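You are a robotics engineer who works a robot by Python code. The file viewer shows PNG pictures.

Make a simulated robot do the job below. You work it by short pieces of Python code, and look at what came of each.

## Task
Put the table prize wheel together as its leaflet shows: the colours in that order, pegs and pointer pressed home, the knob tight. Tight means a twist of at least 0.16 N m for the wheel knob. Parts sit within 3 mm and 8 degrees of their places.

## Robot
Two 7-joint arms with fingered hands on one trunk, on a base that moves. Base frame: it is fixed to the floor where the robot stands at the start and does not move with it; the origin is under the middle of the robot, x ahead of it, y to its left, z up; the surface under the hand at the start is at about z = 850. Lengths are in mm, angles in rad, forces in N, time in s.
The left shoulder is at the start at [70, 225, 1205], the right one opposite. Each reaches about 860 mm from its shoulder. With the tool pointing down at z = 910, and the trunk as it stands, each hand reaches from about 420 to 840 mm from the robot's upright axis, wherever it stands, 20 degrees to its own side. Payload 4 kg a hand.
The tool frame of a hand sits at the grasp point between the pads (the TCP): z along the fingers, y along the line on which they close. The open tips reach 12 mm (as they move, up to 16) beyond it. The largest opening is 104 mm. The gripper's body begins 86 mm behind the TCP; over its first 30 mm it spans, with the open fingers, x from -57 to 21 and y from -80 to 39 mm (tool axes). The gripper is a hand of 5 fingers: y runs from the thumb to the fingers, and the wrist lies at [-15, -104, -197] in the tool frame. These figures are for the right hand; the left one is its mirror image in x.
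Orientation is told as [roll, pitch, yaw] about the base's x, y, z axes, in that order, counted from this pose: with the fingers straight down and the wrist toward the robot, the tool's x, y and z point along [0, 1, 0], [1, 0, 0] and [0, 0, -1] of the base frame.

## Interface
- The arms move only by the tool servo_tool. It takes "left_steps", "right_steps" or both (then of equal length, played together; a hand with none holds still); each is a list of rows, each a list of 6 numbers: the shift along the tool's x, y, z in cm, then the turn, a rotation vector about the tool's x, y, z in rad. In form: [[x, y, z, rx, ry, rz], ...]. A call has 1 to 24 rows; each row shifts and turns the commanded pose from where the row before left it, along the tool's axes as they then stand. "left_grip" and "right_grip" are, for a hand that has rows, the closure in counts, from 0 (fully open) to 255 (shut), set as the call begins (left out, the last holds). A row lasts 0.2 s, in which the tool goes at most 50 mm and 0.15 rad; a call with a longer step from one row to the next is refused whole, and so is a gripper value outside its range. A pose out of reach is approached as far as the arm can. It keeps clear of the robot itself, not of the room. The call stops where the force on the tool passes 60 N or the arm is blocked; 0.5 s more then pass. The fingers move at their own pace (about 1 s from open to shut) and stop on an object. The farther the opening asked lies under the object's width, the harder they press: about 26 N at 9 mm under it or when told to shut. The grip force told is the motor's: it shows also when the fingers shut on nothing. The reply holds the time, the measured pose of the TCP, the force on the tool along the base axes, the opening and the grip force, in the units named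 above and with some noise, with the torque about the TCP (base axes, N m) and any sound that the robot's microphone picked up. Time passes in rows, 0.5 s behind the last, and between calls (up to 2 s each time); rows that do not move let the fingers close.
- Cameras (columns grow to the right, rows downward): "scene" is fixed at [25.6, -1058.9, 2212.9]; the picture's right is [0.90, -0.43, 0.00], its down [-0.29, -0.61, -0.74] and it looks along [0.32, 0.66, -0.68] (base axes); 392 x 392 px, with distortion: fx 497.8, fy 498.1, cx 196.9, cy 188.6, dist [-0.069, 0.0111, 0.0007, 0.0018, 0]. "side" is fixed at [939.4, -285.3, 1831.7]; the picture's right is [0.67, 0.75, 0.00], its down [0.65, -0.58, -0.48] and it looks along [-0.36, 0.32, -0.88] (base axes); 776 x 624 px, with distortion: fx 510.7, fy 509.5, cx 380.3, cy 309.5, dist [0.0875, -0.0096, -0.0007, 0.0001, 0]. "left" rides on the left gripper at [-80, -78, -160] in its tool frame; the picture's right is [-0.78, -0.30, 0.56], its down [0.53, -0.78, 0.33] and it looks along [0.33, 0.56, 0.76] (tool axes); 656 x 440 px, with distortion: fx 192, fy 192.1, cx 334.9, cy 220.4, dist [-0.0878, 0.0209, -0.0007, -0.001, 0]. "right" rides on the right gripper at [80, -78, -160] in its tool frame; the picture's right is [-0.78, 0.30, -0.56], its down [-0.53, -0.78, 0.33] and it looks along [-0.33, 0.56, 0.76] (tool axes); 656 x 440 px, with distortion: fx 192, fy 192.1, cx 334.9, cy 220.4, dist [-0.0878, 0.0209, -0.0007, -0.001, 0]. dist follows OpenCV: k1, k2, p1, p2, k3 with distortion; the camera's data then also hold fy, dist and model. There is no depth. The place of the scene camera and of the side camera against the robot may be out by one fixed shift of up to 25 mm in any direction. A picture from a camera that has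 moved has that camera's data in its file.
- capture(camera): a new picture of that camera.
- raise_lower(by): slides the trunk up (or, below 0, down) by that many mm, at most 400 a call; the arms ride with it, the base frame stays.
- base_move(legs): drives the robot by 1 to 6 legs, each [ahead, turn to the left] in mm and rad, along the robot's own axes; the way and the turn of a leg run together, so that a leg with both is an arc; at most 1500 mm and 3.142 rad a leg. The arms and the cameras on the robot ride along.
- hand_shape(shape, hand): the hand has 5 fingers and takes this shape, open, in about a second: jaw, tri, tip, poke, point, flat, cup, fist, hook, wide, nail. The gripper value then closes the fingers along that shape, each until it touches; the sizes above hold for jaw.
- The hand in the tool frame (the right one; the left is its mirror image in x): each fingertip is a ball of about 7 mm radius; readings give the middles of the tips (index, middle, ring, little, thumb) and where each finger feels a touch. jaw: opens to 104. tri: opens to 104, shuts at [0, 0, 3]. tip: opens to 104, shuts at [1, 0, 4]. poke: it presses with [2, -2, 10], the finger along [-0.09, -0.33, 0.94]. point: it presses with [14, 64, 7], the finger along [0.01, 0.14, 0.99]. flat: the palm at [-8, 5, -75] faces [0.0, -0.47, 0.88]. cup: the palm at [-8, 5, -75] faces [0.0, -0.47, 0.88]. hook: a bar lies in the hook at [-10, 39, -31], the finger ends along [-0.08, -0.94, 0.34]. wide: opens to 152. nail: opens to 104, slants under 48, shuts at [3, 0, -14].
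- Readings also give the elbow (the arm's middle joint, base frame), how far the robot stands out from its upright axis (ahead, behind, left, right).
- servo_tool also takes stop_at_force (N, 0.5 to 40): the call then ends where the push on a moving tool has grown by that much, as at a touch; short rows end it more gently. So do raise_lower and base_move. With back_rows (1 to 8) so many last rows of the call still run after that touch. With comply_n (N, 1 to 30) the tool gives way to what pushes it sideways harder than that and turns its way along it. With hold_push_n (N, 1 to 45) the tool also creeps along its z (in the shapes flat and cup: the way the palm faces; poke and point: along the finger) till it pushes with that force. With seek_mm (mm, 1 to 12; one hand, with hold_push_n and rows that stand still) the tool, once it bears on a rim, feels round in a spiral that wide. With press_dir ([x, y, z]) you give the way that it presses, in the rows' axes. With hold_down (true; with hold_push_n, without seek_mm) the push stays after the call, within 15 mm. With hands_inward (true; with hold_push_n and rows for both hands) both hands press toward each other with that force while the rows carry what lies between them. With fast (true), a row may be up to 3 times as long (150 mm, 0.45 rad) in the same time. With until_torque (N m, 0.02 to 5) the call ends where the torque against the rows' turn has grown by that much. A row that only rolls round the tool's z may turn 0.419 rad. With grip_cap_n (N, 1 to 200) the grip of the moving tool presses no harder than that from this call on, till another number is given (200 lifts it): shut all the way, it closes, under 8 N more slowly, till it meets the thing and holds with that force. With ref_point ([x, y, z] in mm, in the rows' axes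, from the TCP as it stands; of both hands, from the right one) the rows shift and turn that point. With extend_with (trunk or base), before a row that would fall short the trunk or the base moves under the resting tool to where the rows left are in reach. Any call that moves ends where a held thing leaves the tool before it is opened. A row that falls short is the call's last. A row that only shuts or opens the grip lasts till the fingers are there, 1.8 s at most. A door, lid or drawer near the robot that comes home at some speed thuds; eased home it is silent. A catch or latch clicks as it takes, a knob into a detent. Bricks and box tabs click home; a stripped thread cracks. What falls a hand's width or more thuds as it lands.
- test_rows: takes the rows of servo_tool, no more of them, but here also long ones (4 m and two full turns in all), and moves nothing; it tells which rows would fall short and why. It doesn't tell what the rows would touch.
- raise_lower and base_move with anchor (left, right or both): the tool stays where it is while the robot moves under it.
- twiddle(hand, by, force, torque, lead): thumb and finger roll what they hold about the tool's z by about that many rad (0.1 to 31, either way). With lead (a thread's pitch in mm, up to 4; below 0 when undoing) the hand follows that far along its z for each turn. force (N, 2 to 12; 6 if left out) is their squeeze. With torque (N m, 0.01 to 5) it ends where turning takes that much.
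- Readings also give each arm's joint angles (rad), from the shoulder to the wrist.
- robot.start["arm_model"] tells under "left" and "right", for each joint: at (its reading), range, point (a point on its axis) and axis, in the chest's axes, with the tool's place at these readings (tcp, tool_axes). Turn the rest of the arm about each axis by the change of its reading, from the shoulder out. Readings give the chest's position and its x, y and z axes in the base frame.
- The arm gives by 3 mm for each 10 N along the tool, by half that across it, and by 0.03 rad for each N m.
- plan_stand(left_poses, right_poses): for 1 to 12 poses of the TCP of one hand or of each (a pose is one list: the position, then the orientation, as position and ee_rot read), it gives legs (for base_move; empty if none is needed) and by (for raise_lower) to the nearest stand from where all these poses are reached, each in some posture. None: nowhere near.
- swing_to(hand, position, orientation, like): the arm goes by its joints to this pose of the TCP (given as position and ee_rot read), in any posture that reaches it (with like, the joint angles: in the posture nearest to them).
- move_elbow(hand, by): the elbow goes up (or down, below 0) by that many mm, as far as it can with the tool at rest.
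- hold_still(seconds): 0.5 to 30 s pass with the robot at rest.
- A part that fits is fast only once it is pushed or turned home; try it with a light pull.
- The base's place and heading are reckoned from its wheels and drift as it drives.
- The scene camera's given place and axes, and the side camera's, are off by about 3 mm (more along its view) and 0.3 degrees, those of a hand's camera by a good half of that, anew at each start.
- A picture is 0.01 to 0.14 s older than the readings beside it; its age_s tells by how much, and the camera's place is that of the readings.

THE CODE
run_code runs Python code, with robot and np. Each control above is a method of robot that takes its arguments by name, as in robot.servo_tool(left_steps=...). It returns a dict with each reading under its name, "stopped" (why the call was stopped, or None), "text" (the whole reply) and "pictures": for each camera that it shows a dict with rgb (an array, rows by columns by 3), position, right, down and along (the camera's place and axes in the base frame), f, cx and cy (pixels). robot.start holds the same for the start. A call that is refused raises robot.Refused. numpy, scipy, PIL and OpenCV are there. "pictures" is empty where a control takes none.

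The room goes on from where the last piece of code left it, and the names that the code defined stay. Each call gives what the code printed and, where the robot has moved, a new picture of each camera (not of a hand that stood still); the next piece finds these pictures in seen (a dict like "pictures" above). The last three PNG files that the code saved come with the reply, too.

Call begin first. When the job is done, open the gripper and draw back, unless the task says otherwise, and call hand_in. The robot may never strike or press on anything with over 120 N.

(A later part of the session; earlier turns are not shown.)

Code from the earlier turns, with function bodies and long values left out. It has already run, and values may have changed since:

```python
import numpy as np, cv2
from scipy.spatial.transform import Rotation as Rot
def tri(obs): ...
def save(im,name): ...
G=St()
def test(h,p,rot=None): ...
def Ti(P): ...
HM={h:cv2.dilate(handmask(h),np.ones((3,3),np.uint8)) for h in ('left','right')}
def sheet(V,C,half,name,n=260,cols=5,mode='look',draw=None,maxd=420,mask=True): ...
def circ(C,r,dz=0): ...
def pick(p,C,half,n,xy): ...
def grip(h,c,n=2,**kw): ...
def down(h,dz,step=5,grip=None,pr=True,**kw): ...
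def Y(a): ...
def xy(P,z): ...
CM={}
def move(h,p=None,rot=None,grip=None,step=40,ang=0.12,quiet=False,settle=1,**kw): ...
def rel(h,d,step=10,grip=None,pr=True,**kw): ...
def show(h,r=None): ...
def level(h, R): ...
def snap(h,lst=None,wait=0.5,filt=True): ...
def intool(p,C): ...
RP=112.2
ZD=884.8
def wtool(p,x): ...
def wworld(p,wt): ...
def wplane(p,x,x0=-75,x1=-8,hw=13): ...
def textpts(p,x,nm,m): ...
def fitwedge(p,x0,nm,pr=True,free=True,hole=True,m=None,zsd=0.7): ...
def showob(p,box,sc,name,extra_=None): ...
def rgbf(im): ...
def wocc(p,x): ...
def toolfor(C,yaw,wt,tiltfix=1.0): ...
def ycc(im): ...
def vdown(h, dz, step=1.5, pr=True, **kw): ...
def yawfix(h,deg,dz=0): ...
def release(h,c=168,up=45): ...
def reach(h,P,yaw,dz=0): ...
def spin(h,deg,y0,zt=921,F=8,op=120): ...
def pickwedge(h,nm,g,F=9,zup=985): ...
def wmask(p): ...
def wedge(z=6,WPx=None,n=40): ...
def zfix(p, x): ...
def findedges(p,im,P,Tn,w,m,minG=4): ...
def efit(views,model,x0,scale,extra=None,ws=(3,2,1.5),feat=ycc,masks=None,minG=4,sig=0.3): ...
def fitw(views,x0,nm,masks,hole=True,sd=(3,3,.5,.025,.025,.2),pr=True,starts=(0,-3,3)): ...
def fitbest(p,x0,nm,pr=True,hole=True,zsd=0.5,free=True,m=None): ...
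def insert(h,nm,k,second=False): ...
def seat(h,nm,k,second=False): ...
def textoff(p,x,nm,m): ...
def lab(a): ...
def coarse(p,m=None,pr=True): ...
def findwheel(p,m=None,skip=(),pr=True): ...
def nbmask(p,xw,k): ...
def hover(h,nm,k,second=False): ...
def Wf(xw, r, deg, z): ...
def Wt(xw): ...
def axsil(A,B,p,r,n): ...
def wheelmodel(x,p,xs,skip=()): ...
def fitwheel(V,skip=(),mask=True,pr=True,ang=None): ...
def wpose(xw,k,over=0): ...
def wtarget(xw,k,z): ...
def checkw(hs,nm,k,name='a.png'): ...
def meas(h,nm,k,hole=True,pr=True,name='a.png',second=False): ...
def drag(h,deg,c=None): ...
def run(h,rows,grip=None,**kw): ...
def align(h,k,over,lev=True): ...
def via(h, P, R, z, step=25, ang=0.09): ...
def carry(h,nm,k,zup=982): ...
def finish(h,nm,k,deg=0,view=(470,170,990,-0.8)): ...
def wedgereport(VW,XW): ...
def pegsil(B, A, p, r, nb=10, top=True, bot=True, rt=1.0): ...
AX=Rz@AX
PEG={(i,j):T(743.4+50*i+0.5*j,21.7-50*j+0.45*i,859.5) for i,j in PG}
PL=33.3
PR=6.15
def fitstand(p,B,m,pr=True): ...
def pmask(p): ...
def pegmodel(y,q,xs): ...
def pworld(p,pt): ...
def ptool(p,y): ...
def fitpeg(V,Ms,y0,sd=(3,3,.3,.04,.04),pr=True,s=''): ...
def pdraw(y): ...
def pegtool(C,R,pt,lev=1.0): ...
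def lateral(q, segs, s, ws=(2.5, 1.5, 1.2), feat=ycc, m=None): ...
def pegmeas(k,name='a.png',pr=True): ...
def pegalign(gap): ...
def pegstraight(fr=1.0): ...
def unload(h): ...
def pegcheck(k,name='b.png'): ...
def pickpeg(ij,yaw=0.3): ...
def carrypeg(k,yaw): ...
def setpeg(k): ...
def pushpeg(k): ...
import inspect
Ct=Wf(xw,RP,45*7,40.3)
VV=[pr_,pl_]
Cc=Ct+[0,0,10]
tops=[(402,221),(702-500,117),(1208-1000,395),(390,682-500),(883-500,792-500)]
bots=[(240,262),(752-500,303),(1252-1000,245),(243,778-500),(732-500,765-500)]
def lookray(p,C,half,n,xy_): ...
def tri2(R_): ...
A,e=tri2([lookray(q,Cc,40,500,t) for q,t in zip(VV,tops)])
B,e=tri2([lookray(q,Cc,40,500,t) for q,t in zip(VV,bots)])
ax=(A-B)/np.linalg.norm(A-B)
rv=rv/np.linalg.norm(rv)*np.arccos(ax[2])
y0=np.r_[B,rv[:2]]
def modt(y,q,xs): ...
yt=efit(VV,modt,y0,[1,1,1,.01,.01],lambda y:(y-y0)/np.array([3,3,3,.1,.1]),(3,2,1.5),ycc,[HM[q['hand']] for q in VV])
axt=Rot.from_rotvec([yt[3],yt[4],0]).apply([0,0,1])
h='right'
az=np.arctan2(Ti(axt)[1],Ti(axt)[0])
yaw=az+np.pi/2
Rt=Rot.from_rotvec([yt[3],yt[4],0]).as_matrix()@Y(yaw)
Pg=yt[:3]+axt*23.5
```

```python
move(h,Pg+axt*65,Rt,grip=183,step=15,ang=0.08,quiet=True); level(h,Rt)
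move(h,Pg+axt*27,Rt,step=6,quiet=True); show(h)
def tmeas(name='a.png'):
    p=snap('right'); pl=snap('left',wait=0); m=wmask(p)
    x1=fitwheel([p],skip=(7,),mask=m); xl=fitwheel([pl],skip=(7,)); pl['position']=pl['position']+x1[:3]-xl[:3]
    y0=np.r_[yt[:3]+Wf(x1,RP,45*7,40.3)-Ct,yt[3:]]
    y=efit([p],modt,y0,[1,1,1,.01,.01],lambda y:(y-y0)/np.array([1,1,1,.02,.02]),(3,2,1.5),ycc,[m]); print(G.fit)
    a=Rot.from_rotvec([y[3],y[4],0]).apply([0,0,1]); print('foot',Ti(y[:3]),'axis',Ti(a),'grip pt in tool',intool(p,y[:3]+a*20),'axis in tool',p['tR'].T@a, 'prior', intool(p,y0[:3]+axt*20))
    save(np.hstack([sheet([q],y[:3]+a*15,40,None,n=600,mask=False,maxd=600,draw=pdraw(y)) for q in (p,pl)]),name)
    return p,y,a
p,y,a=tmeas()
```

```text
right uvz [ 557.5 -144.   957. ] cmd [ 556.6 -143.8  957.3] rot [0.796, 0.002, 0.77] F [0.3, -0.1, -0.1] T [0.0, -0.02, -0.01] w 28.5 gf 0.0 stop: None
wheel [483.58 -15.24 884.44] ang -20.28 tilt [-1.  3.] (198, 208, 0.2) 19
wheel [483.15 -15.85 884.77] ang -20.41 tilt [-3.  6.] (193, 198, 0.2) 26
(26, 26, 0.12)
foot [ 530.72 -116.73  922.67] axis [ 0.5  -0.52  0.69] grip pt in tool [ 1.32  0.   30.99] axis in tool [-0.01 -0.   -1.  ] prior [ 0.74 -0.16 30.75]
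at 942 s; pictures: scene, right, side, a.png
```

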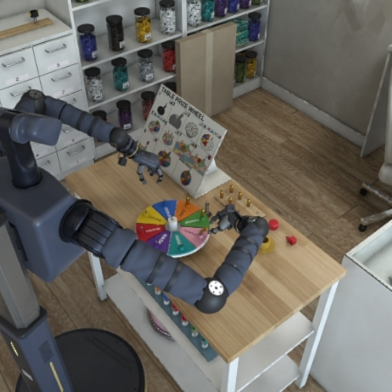

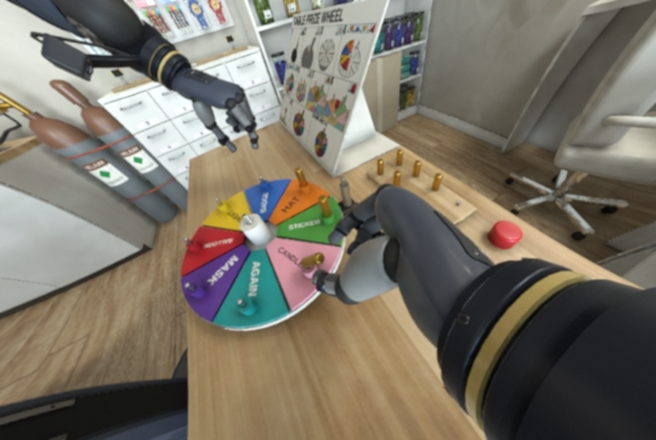

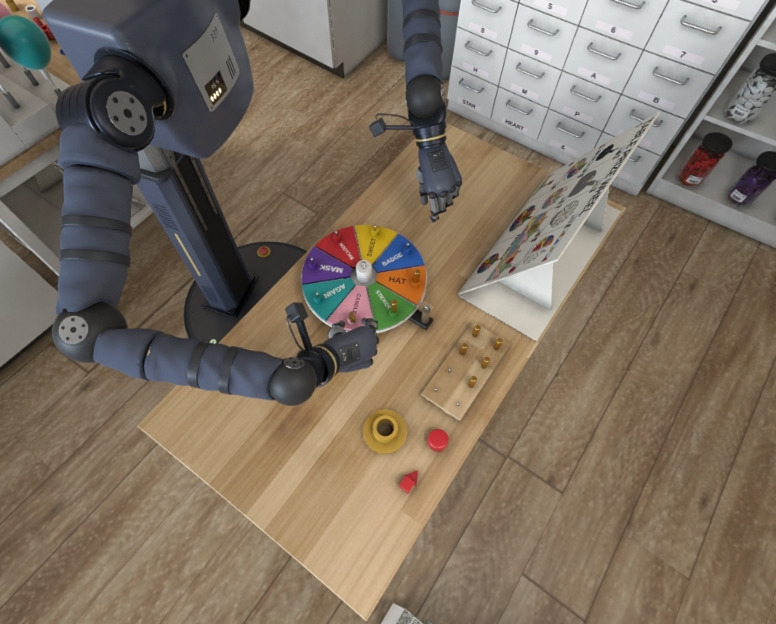

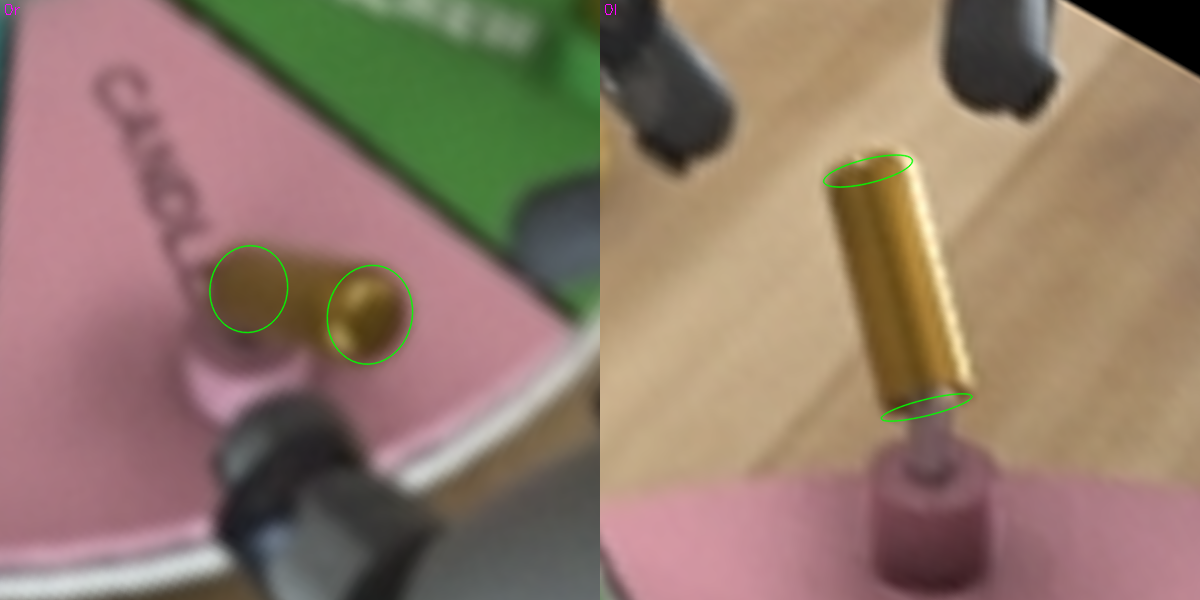

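```python
def tmeas2(name='a.png',ntop=True):
    p=snap('right'); pl=snap('left',wait=0); m=wmask(p)
    x1=fitwheel([p],skip=(7,),mask=m); xl=fitwheel([pl],skip=(7,)); pl['position']=pl['position']+x1[:3]-xl[:3]
    y0=np.r_[yt[:3]+Wf(x1,RP,45*7,40.3)-Ct+axt*0.7,yt[3:]]
    y=efit([p,pl],pegmodel,y0,[1,1,1,.01,.01],lambda y:(y-y0)/np.array([1,1,1,.02,.02]),(3,2,1.5),ycc,[m,None]); print(G.fit)
    a=Rot.from_rotvec([y[3],y[4],0]).apply([0,0,1]); print('foot',Ti(y[:3]),'axis',Ti(a),'grip pt in tool',intool(p,y[:3]+a*20),'axis in tool',p['tR'].T@a, 'prior', intool(p,y0[:3]+axt*20))
    save(np.hstack([sheet([q],y[:3]+a*15,40,None,n=600,mask=False,maxd=600,draw=pdraw(y)) for q in (p,pl)]),name)
    return p,y,a
p,y,a=tmeas2('b.png')
t=intool(p,y[:3]+a*20); rel(h,p['tR']@[t[0]-0.3,t[1],0],pr=False)
move(h,CM[h][0]+CM[h][1]@[0,0,t[2]-3.5],None,step=4,quiet=True)
p,y,a=tmeas2()
```

```text
wheel [483.46 -15.16 884.7 ] ang -20.19 tilt [-1.  6.] (196, 208, 0.21) 19
wheel [483.08 -15.87 884.86] ang -20.41 tilt [-2.  6.] (190, 197, 0.21) 26
(85, 92, 0.24)
foot [ 530.78 -117.12  923.92] axis [ 0.49 -0.52  0.69] grip pt in tool [ 1.9  -0.34 29.84] axis in tool [-0.   -0.01 -1.  ] prior [ 0.74  0.04 29.93]
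wheel [482.64 -14.82 884.76] ang -20.33 tilt [1. 6.] (187, 198, 0.23) 21
wheel [483.16 -15.83 884.85] ang -20.43 tilt [-2.  6.] (190, 197, 0.2) 26
(75, 80, 0.3)
foot [ 529.88 -116.99  923.36] axis [ 0.5  -0.52  0.69] grip pt in tool [-1.01  0.64  3.2 ] axis in tool [-0.01  0.   -1.  ] prior [-1.7   0.68  3.08]
at 945 s; pictures: scene, right, side, b.png, a.png
```

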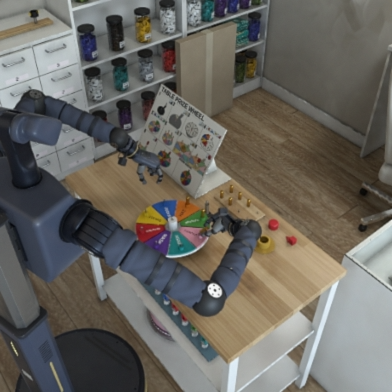

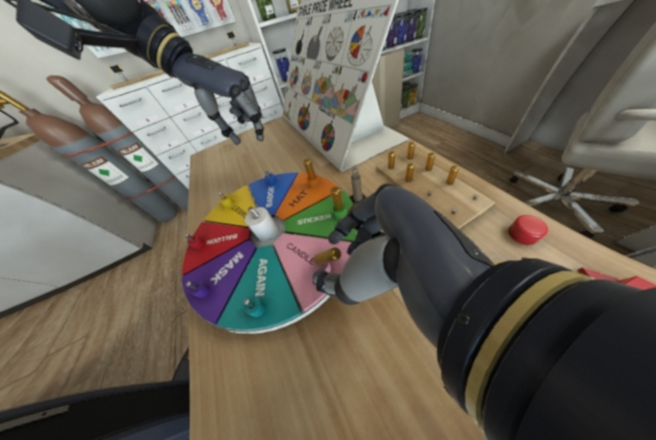

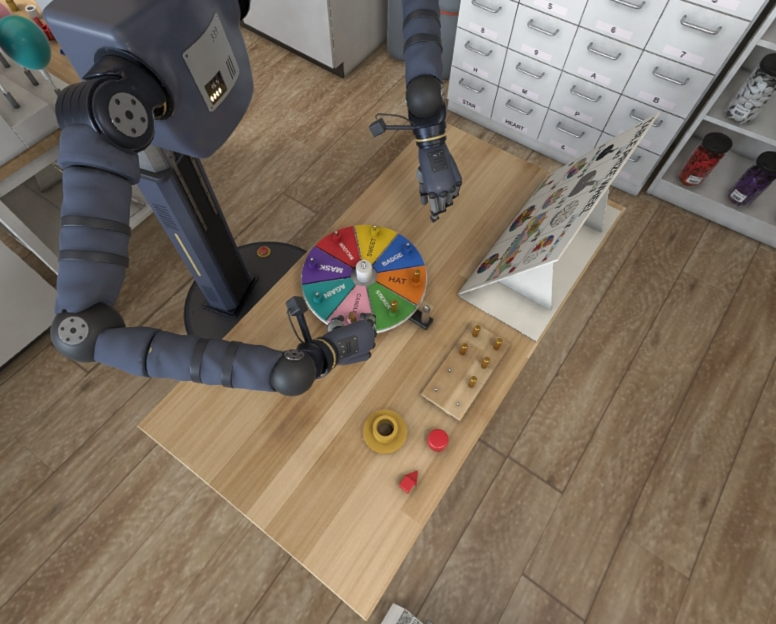

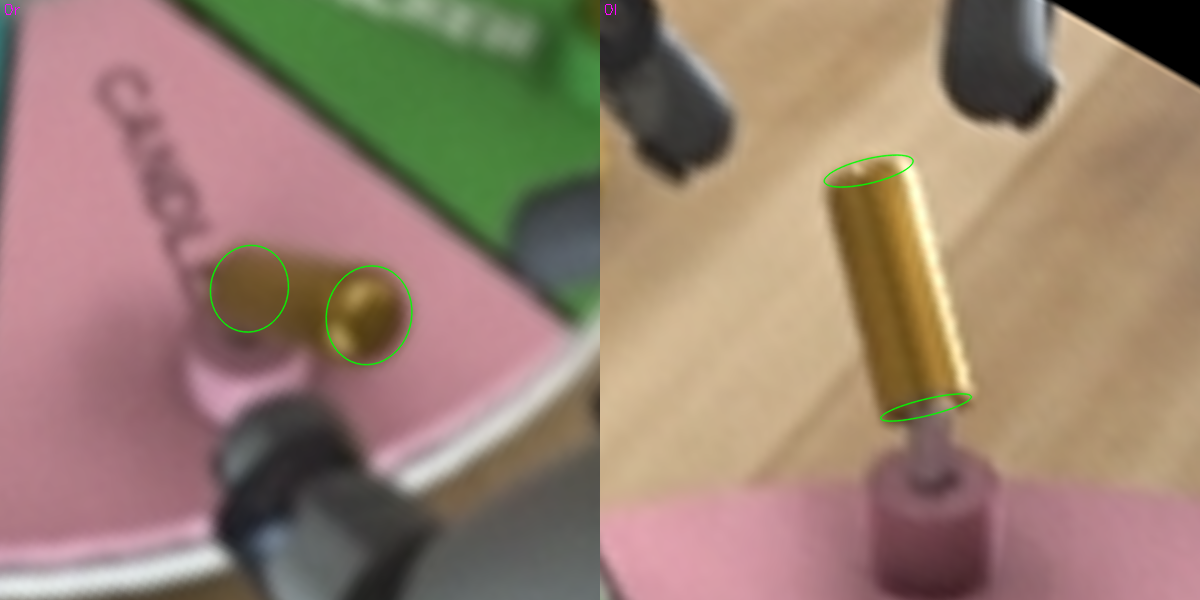

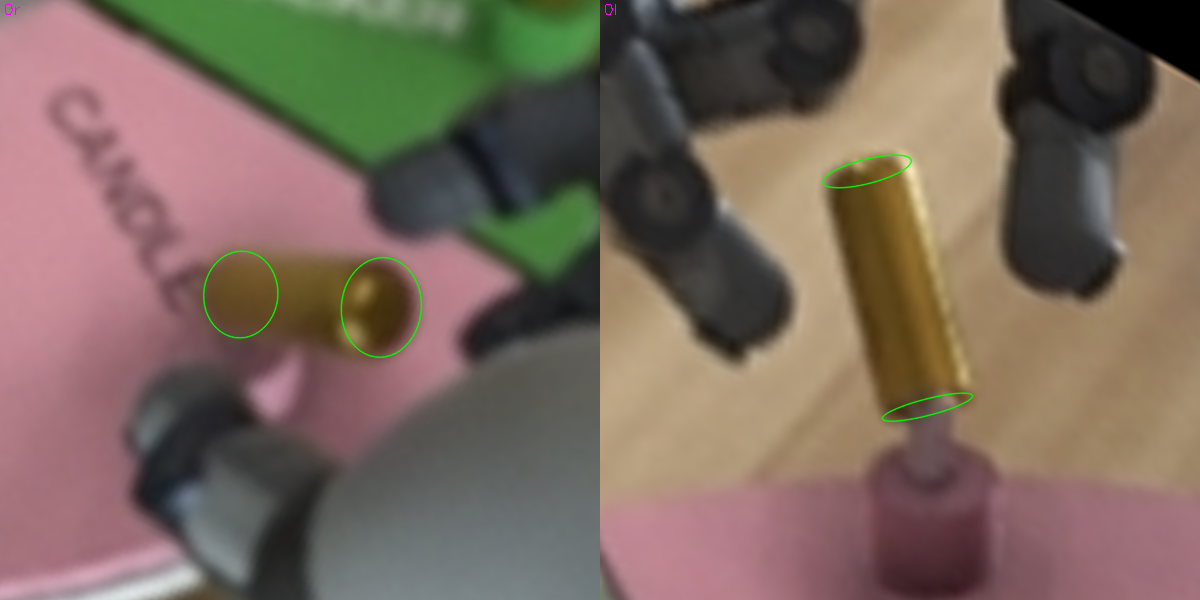

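```python
t=intool(p,y[:3]+a*20); rel(h,p['tR']@[t[0]-0.2,t[1]*0.5,0],pr=False)
p,y,a=tmeas2(); t=intool(p,y[:3]+a*20)
if abs(t[0]-0.2)>0.5:
    rel(h,p['tR']@[(t[0]-0.2)*0.7,t[1]*0.5,0],pr=False); p,y,a=tmeas2(); t=intool(p,y[:3]+a*20)
if abs(t[0]-0.2)<0.7:
    G.pt=ptool(p,y); G.hz=G.pt[0][2]
    grip(h,255,5,grip_cap_n=5); show(h); grip(h,255,1,grip_cap_n=8); show(h); print(G.r['right_touch'] if 'right_touch' in G.r else '')
    p=snap(h); pl=snap('left'); y2=fitpeg([p],[pmask(p)],pworld(p,G.pt))
    save(np.hstack([sheet([q],y[:3]+a*15,40,None,n=600,mask=False,maxd=600,draw=pdraw(y2)) for q in (p,pl)]),'b.png')
```

```text
wheel [483.41 -15.03 885.11] ang -20.29 tilt [0. 7.] (190, 200, 0.21) 21
wheel [483.12 -15.88 884.83] ang -20.41 tilt [-3.  5.] (192, 197, 0.2) 26
(71, 79, 0.26)
foot [ 530.67 -117.15  923.84] axis [ 0.51 -0.52  0.69] grip pt in tool [0.66 0.4  3.09] axis in tool [-0.01  0.   -1.  ] prior [-0.1   0.47  3.03]
right uvz [ 542.8 -130.2  938.3] cmd [ 542.4 -129.7  939.3] rot [0.801, 0.002, 0.771] F [-0.02, -0.06, 0.16] T [0.02, 0.01, -0.04] w 7.4 gf 5.2 stop: None
   >> right_touch: [[0.6, 7.7, 3.6], -, -, -, [1.2, -6.7, 4.2]]
right uvz [ 542.8 -130.2  938.2] cmd [ 542.4 -129.7  939.3] rot [0.801, 0.002, 0.771] F [0.03, 0.0, 0.12] T [0.03, 0.02, -0.01] w 7.8 gf 8.6 stop: None
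   >> right_touch: [[1.0, 6.8, 4.6], -, -, -, [1.3, -4.7, 4.6]]
[[1.0, 6.8, 4.6], None, None, None, [1.3, -4.7, 4.6]]
 peg [ 530.84 -116.81  923.93] tilt [423. 660.] ((29, 29, 0.12), 'ycc') tool [ 1.08  0.76 23.29] axis [17.  6.]
at 950 s; pictures: scene, right, side, a.png, b.png
```

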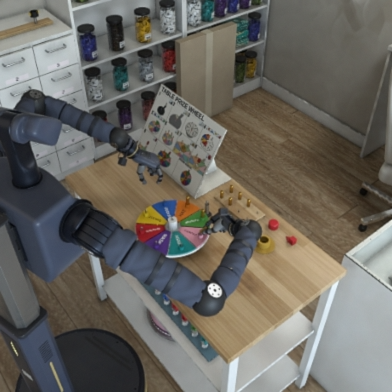

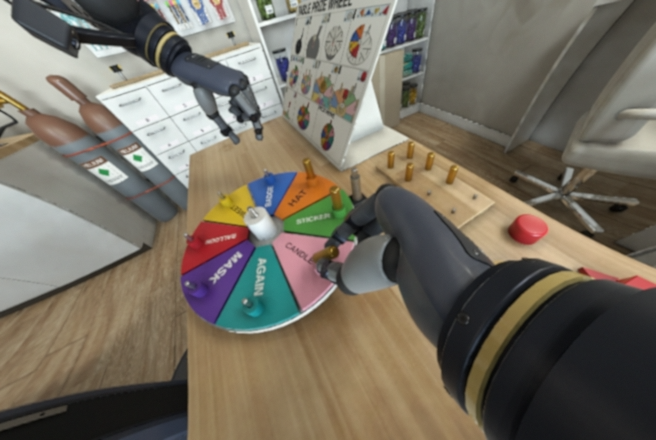

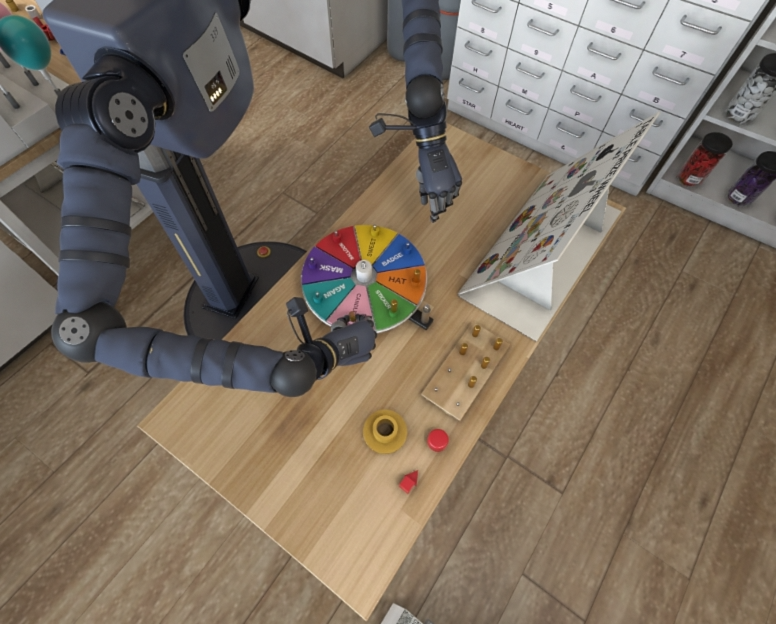

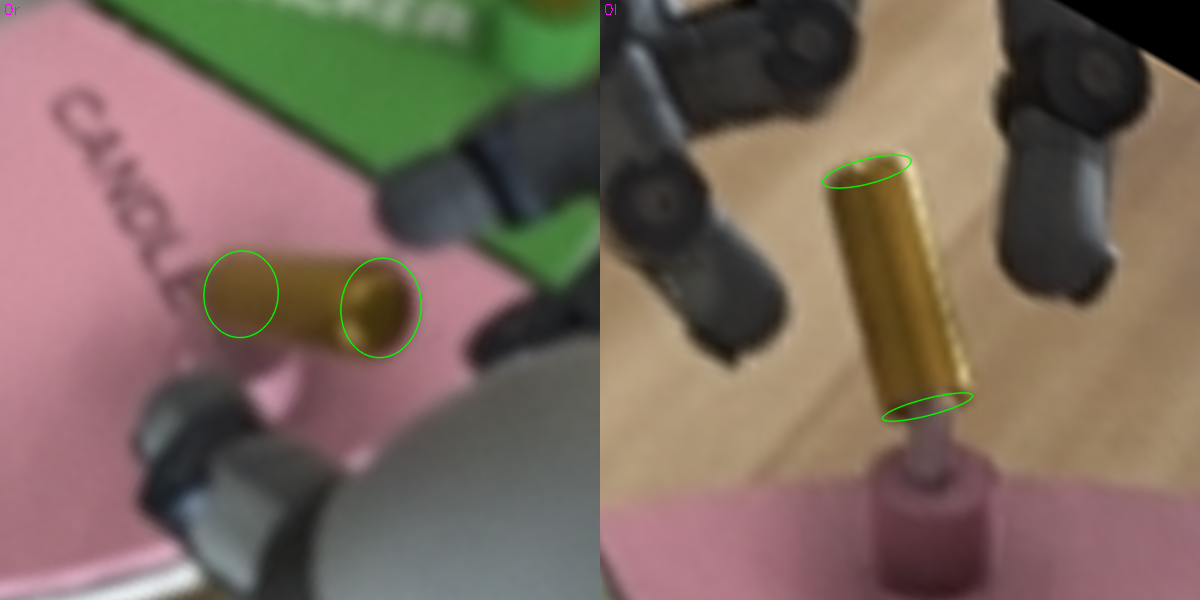

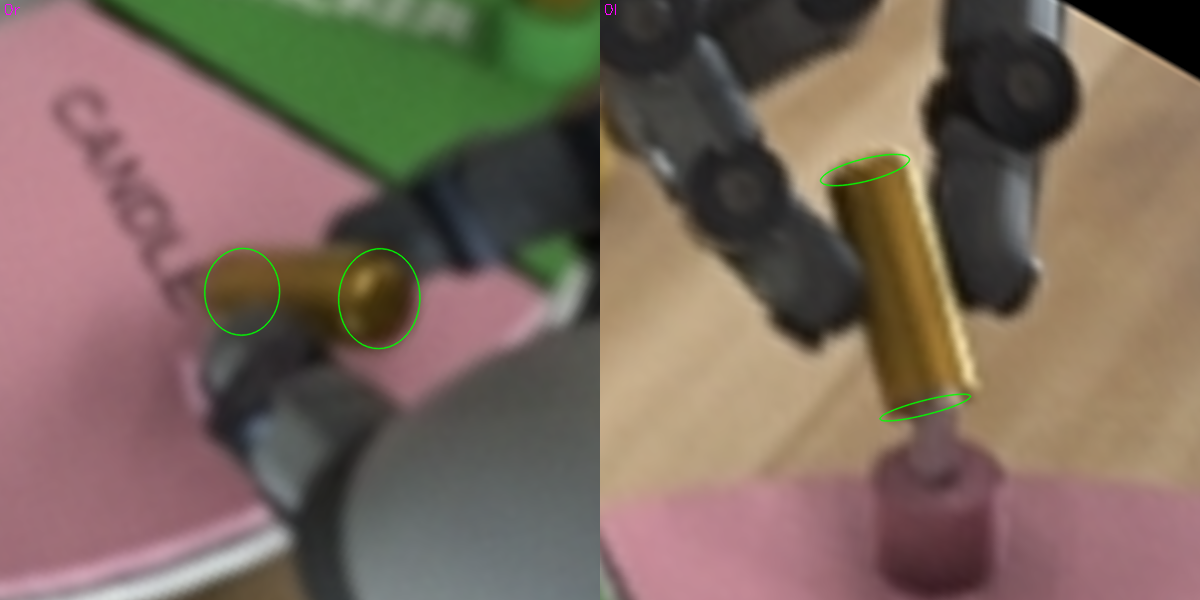

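```python
G.pt=ptool(p,y2)
dirv=(axt*0.6+np.array([0,0,1])); dirv/=np.linalg.norm(dirv)
r=move(h,CM[h][0]+dirv*12,None,step=1.5,quiet=True,stop_at_force=3); show(h)
move(h,CM[h][0]+[0,0,20],None,step=6,quiet=True)
move(h,None,Y(0.8),ang=0.08,quiet=True); show(h)
p=snap(h); y=fitpeg([p],[pmask(p)],pworld(p,G.pt)); G.pt=ptool(p,y); G.hz=G.pt[0][2]
findwheel(snap('left'))
C=Wf(np.r_[AX[:2],ZD,G.ang,0,0],RP,45*7,40.3+12); P,R=pegtool(C,Y(0.8),G.pt,0)
move(h,xy(P,CM[h][0][2]),R,step=8,quiet=True); move(h,P,R,step=8,quiet=True); d=pegmeas(7)
```

```text
right uvz [ 545.7 -131.8  948.9] cmd [ 545.  -132.3  950.7] rot [0.801, 0.002, 0.771] F [-0.2, 0.0, -0.1] T [0.03, 0.02, -0.02] w 7.7 gf 7.6 stop: None
   >> right_touch: [[0.8, 6.6, 3.5], -, -, -, [0.8, -4.6, 3.7]]
right uvz [ 545.2 -132.   970.6] cmd [ 545.1 -132.3  970.7] rot [-0.009, -0.004, 0.804] F [0.5, -0.3, -0.2] T [-0.02, -0.01, -0.01] w 7.7 gf 8.5 stop: None
   >> right_touch: [[0.9, 7.1, 3.9], -, -, -, [1.7, -4.5, 3.6]]
 peg [ 545.26 -130.68  947.41] tilt [-9. -5.] ((31, 31, 0.12), 'ycc') tool [ 1.48  0.69 23.29] axis [-0.  9.]
coarse -20.0
wheel [483.1  -15.92 884.91] ang -20.36 tilt [-4.  4.] (197, 205, 0.19) 30
wheel [484.4  -16.1  885.12] ang -20.26 tilt [-3.  3.] (199, 214, 0.3) 26
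wheel [483.13 -15.86 884.82] ang -20.32 tilt [-4.  3.] (192, 198, 0.2) 26
 peg [ 530.14 -117.19  936.95] tilt [-17.  13.] ((31, 31, 0.11), 'ycc') tool [ 1.79  0.45 23.28] axis [-7. 25.]
  off uv [-1.52  0.66] (own [-1.38  0.72] side -1.17 vs -0.96 (20, 20, 0.07) (26, 26, 0.18) ) gap 11.5
at 959 s; pictures: scene, right, side, a.png
```

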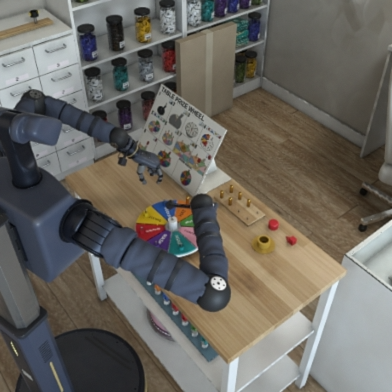

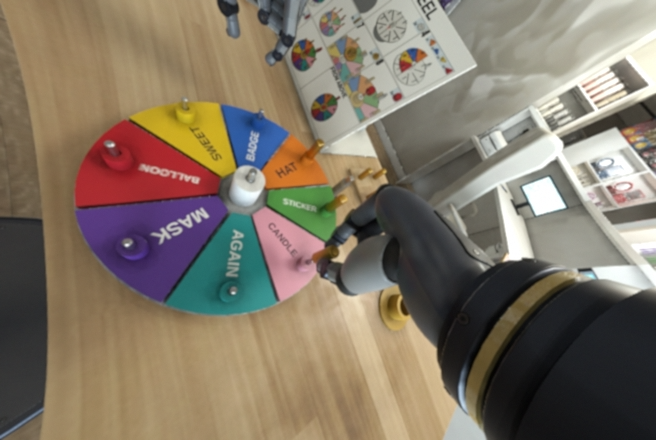

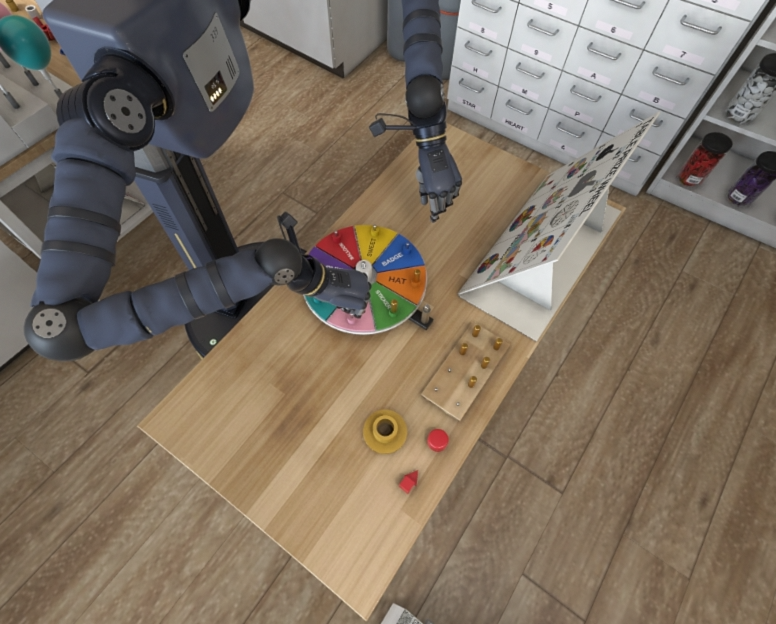

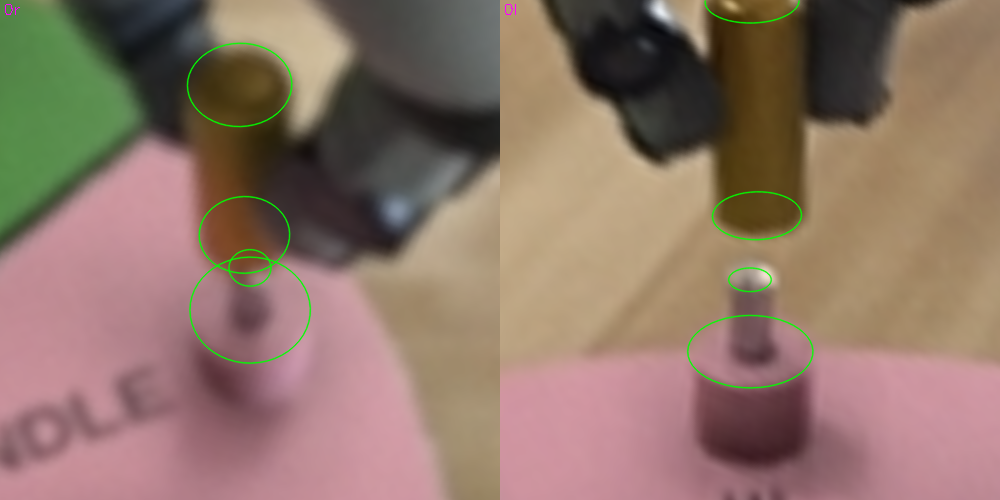

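```python
move(h,xy(CM[h][0],985),None,grip=255,step=15,quiet=True,settle=0,grip_cap_n=5.5)
Bk=PEG[0,2]; P,R=pegtool(Bk+[0,0,24],Y(0.3),G.pt,0)
move(h,xy(P,985),R,step=30,ang=0.1,quiet=True,settle=0); move(h,P,R,step=15,quiet=True); show(h)
p=snap(h); y=fitpeg([p],[pmask(p)],pworld(p,G.pt)); G.pt=ptool(p,y)
pl=snap('left',wait=0)
save(np.hstack([sheet([q],Bk+[0,0,15],40,None,n=600,mask=False,maxd=700,draw=pdraw(y)+[circ(Bk,2),circ(Bk+[0,0,10],2)]) for q in (p,pl)]),'a.png')
```

```text
right uvz [744.  -80.8 904.8] cmd [744.3 -80.3 906.2] rot [-0.003, -0.005, 0.302] F [-0.4, -0.1, -0.1] T [-0.02, 0.02, 0.02] w 7.7 gf 5.2 stop: None
   >> right_touch: [[0.6, 7.0, 3.5], -, -, -, [0.7, -5.7, 4.5]]
 peg [744.99 -78.6  883.24] tilt [-4. -7.] ((30, 30, 0.14), 'ycc') tool [ 1.68  0.86 23.3 ] axis [4. 1.]
at 964 s; pictures: scene, right, side, a.png
```

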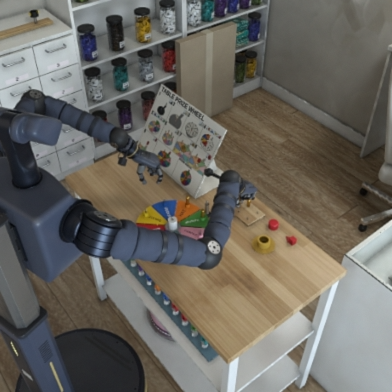

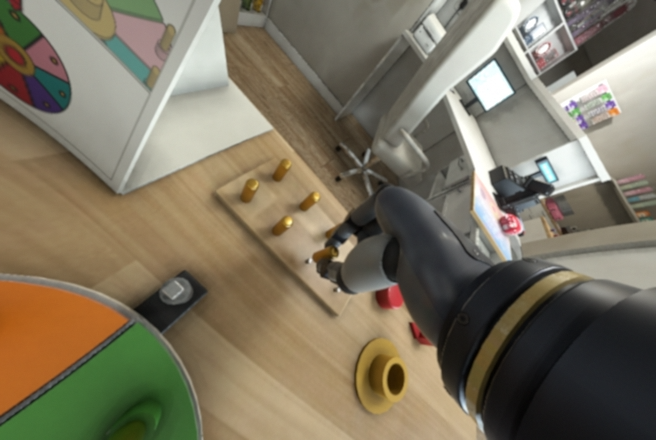

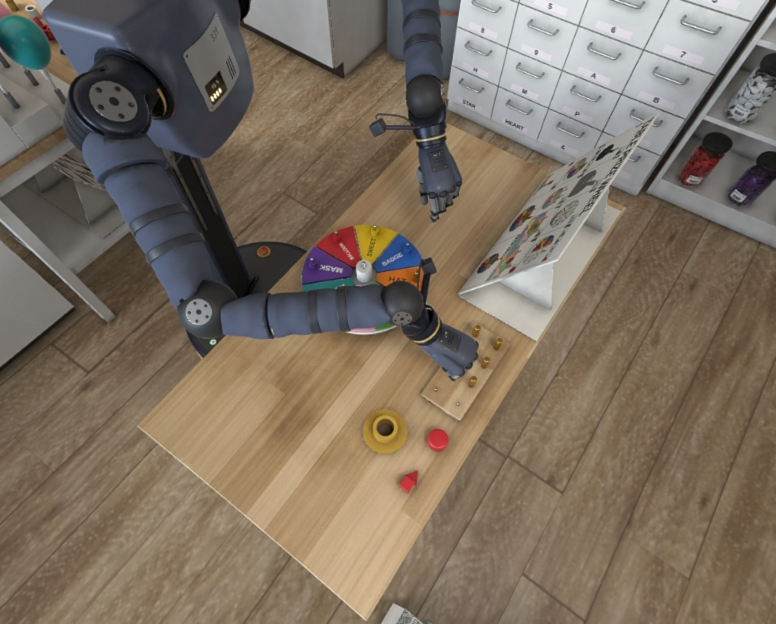

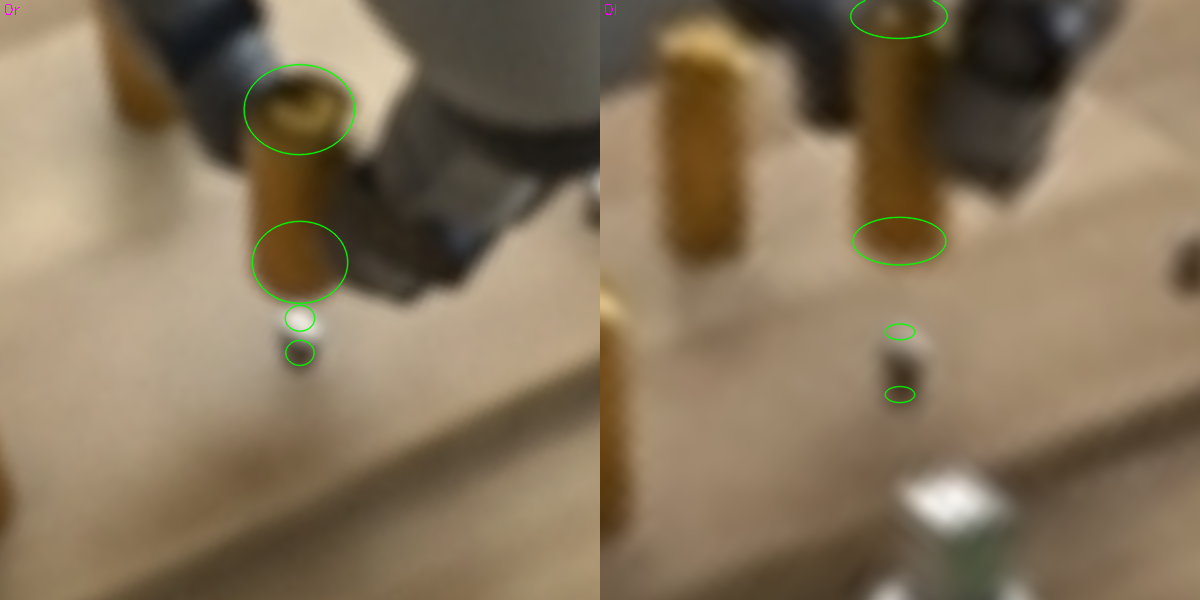

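```python
rel(h,np.r_[(Bk-y[:3])[:2],0],pr=False)
vdown(h,12,4,pr=False); r=vdown(h,y[2]-12-Bk[2]+0.7,1.2,stop_at_force=2)
p=snap(h); y=fitpeg([p],[pmask(p)],pworld(p,G.pt)); pl=snap('left',wait=0)
save(np.hstack([sheet([q],Bk+[0,0,15],40,None,n=600,mask=False,maxd=700,draw=pdraw(y)+[circ(Bk,2),circ(Bk+[0,0,10],2)]) for q in (p,pl)]),'a.png')
```

```text
right uvz [744.6 -81.5 881.7] cmd [744.2 -80.2 882.2] rot [-0.003, -0.005, 0.302] F [0.0, 0.7, -0.5] T [-0.03, -0.02, -0.03] w 7.4 gf 5.6 stop: None
   >> right_touch: [[0.9, 8.0, 4.6], -, -, -, [1.4, -6.9, 4.5]]
 peg [744.61 -78.18 858.99] tilt [15. -7.] ((29, 31, 0.11), 'rgbf') tool [ 2.02  0.82 23.3 ] axis [-12.  -9.]
at 968 s; pictures: scene, right, side, a.png
```

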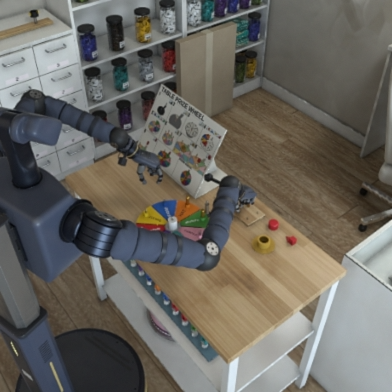

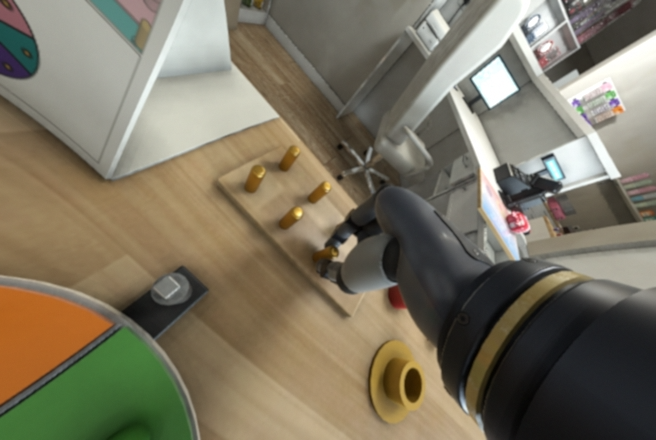

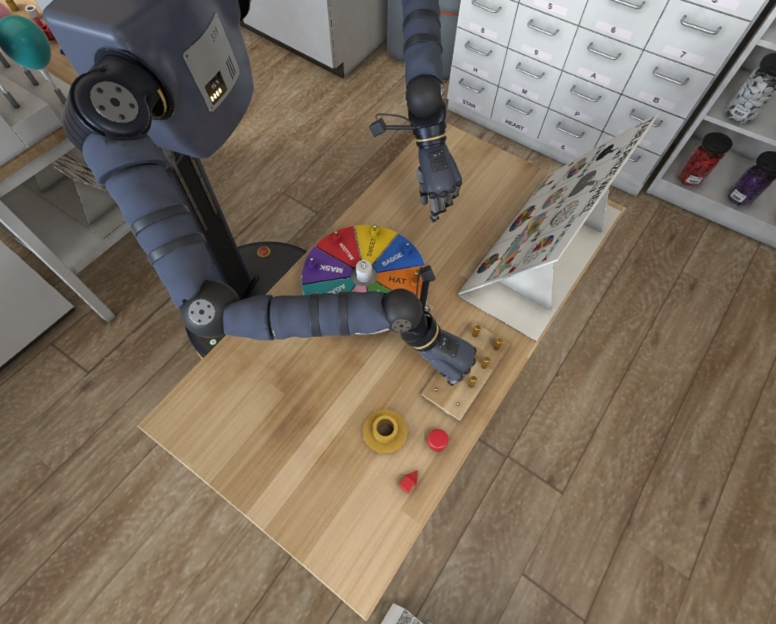

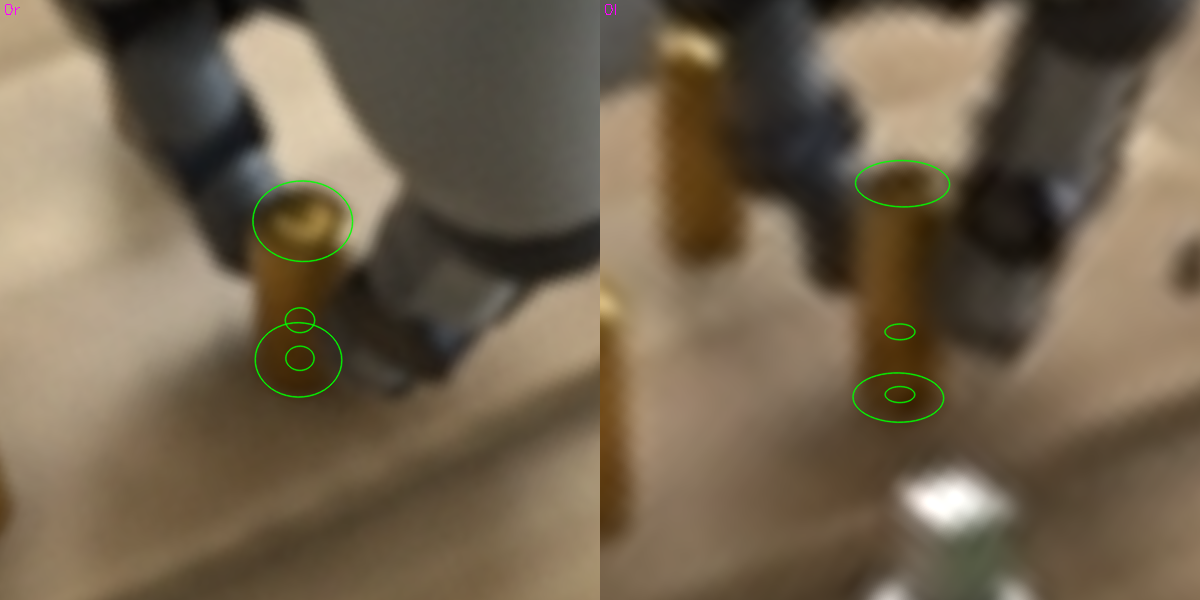

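```python
def pinchx(pt): return pt[0][0]+pt[1][0]*(pt[0][2]-3.8)
def regrasp(B,x0=-0.1):
    h='right'
    for it in range(5):
        for j in range(3):
            p2=snap(h); B2=fitstand(p2,B,wmask(p2),pr=False); t=intool(p2,B2); 
            # height noise of the reading shifts the estimate along the ray: use the commanded height
            dz=(CM[h][0][2]-B[2])-t[2]; t=t+dz*0.6*np.array([-0.44,0.42,1]); print('  pre',t,G.fit)
            if abs(t[0]-x0)<0.35 and abs(t[1])<1.3: break
            rel(h,p2['tR']@[(t[0]-x0)*0.85,t[1]*0.6,0],pr=False)
        G.pt=(t,p2['tR'].T@[0,0,1.]); G.hz=t[2]
        grip(h,255,5,grip_cap_n=5.5); assert G.r['right_grip_width']>4
        p=snap(h); y=fitpeg([p],[pmask(p)],pworld(p,G.pt),pr=False); G.pt=ptool(p,y); px=pinchx(G.pt); print('  post',G.pt[0],'pinch x %.2f'%px,G.r['right_touch'])
        if abs(px-x0)<0.65: return
        grip(h,183,3)
    raise RuntimeError('not centred')
grip(h,183,4); move(h,xy(CM[h][0],883),Y(0.3),quiet=True); regrasp(Bk)
down(h,-16,2.5,stop_at_force=6,pr=False); p4=snap(h); y=fitpeg([p4],[pmask(p4)],pworld(p4,G.pt)); G.pt=ptool(p4,y); show(h); print(pinchx(G.pt))
```

```text
pre [ 1.96  0.65 23.38] (22, 22, 0.12)
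  pre [ 0.04  0.15 23.51] (19, 19, 0.09)
  post [ 0.24 -0.36 23.5 ] pinch x -0.24 [[1.0, 6.8, 3.1], None, None, None, [-0.1, -6.1, 2.7]]
 peg [744.13 -78.72 875.5 ] tilt [-5. 15.] ((29, 30, 0.13), 'ycc') tool [ 0.13 -0.34 23.51] axis [-5. 21.]
right uvz [745.6 -80.  899.7] cmd [744.4 -78.7 899. ] rot [-0.002, -0.005, 0.302] F [-0.08, 0.45, -0.79] T [0.03, -0.04, 0.03] w 13.9 gf 5.6 stop: None
   >> right_touch: [[0.9, 7.4, 3.2], -, -, -, [-0.4, -5.4, 2.6]]
0.024830082929525807
at 977 s; pictures: scene, right, side
```

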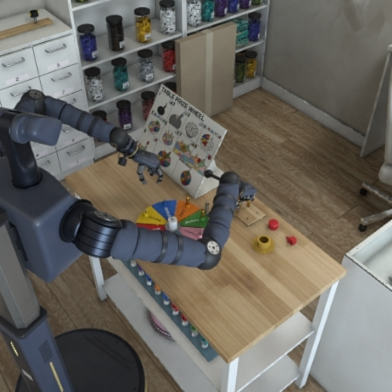

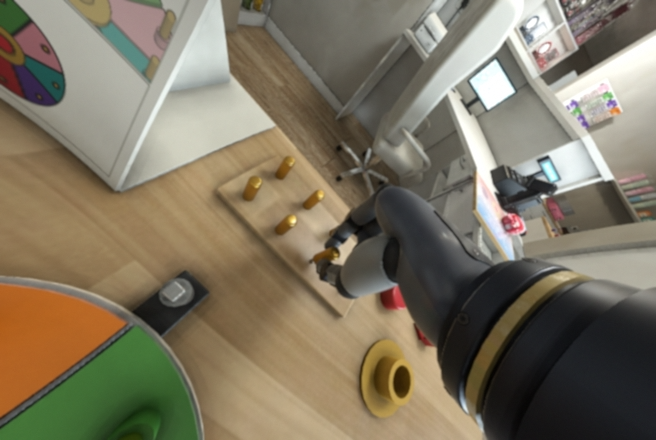

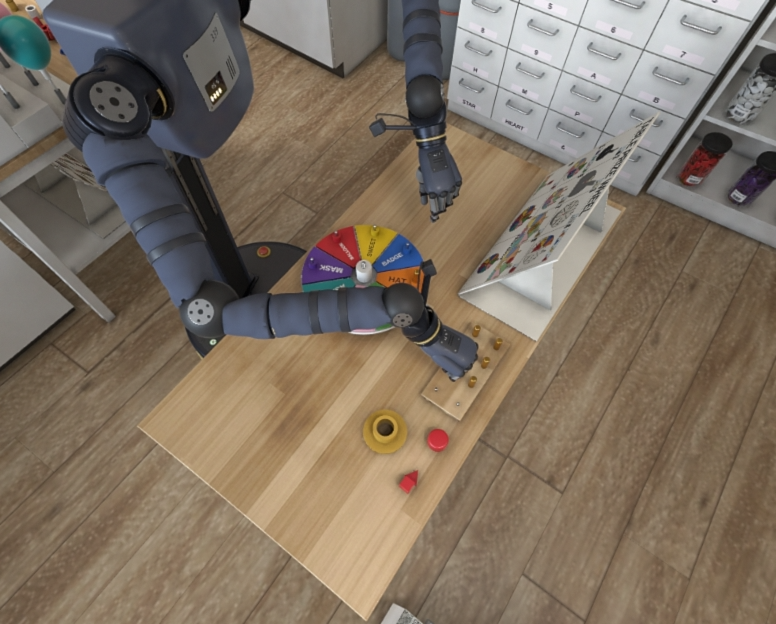

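```python
print(G.r['text'])
grip(h,255,2,grip_cap_n=9); show(h)
p4=snap(h); y=fitpeg([p4],[pmask(p4)],pworld(p4,G.pt)); G.pt=ptool(p4,y); print(pinchx(G.pt)); pl=snap('left',wait=0)
save(np.hstack([sheet([q],y[:3]+[0,0,15],40,None,n=600,mask=False,maxd=700,draw=pdraw(y)) for q in (p4,pl)]),'a.png')
```

```text
clock: 977.3
left_position: [471.9, 278.5, 960.0]
left_ee_rot: [0.0, -0.003, -0.386]
left_wrist_force: [0.6, 0.2, 0.6]
left_mean force: [-0.18, 0.24, 0.06]
left_wrist_torque: [0.0, 0.01, 0.01]
left_grip_width: 35.1
left_grip_force: 0.0
left_shape: tip
left_fingertips: [[-0.1, 24.7, 3.3], [9.0, -4.1, -47.8], [24.2, -6.7, -55.2], [35.7, -7.8, -62.0], [0.2, -24.7, 3.0]]
left_joint angles: [1.677, 0.485, -1.986, 1.71, 1.295, -0.592, 0.504]
left_elbow: [140.2, 500.0, 1268.4]
right_position: [745.2, 83.7, 899.7]
right_ee_rot: [-0.002, -0.005, 0.521]
right_wrist_force: [-0.3, -0.3, -0.3]
right_mean force: [-0.08, 0.45, -0.79]
right_wrist_torque: [0.03, -0.04, 0.03]
right_grip_width: 13.9
right_grip_force: 5.6
right_shape: tip
right_fingertips: [[0.9, 11.8, 3.5], [-9.4, -1.8, -57.7], [-25.2, -5.0, -65.1], [-36.9, -5.9, -70.5], [0.3, -12.2, 2.2]]
right_touch: [[0.9, 7.4, 3.2], -, -, -, [-0.4, -5.4, 2.6]]
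right_joint angles: [0.885, 0.644, -0.826, 1.262, 0.709, -1.052, 0.447]
right_elbow: [454.9, -214.6, 1086.0]
trunk travel left (down, up): [-740.0, 200.0]
robot x, y, heading: [-2.1, 0.0, 0.519]
stands out: [731.0, 270.0, 437.0, 490.0]
chest position: [-0.4, -0.5, 1244.2]
chest axes: [[0.8687, 0.4954, -0.0002], [-0.4954, 0.8687, 0.0001], [0.0002, 0.0, 1.0]]
right uvz [745.5 -79.9 899.6] cmd [744.4 -78.7 899. ] rot [-0.002, -0.005, 0.302] F [-0.12, 0.18, -0.33] T [0.0, 0.03, 0.06] w 12.9 gf 8.9 stop: None
   >> right_touch: [[0.2, 7.1, 3.2], -, -, -, [0.8, -6.6, 3.3]]
 peg [744.45 -78.4  875.42] tilt [8. 2.] ((30, 30, 0.09), 'ycc') tool [ 0.25  0.02 23.51] axis [-10.   3.]
0.06397355802946239
at 979 s; pictures: scene, side, a.png
```

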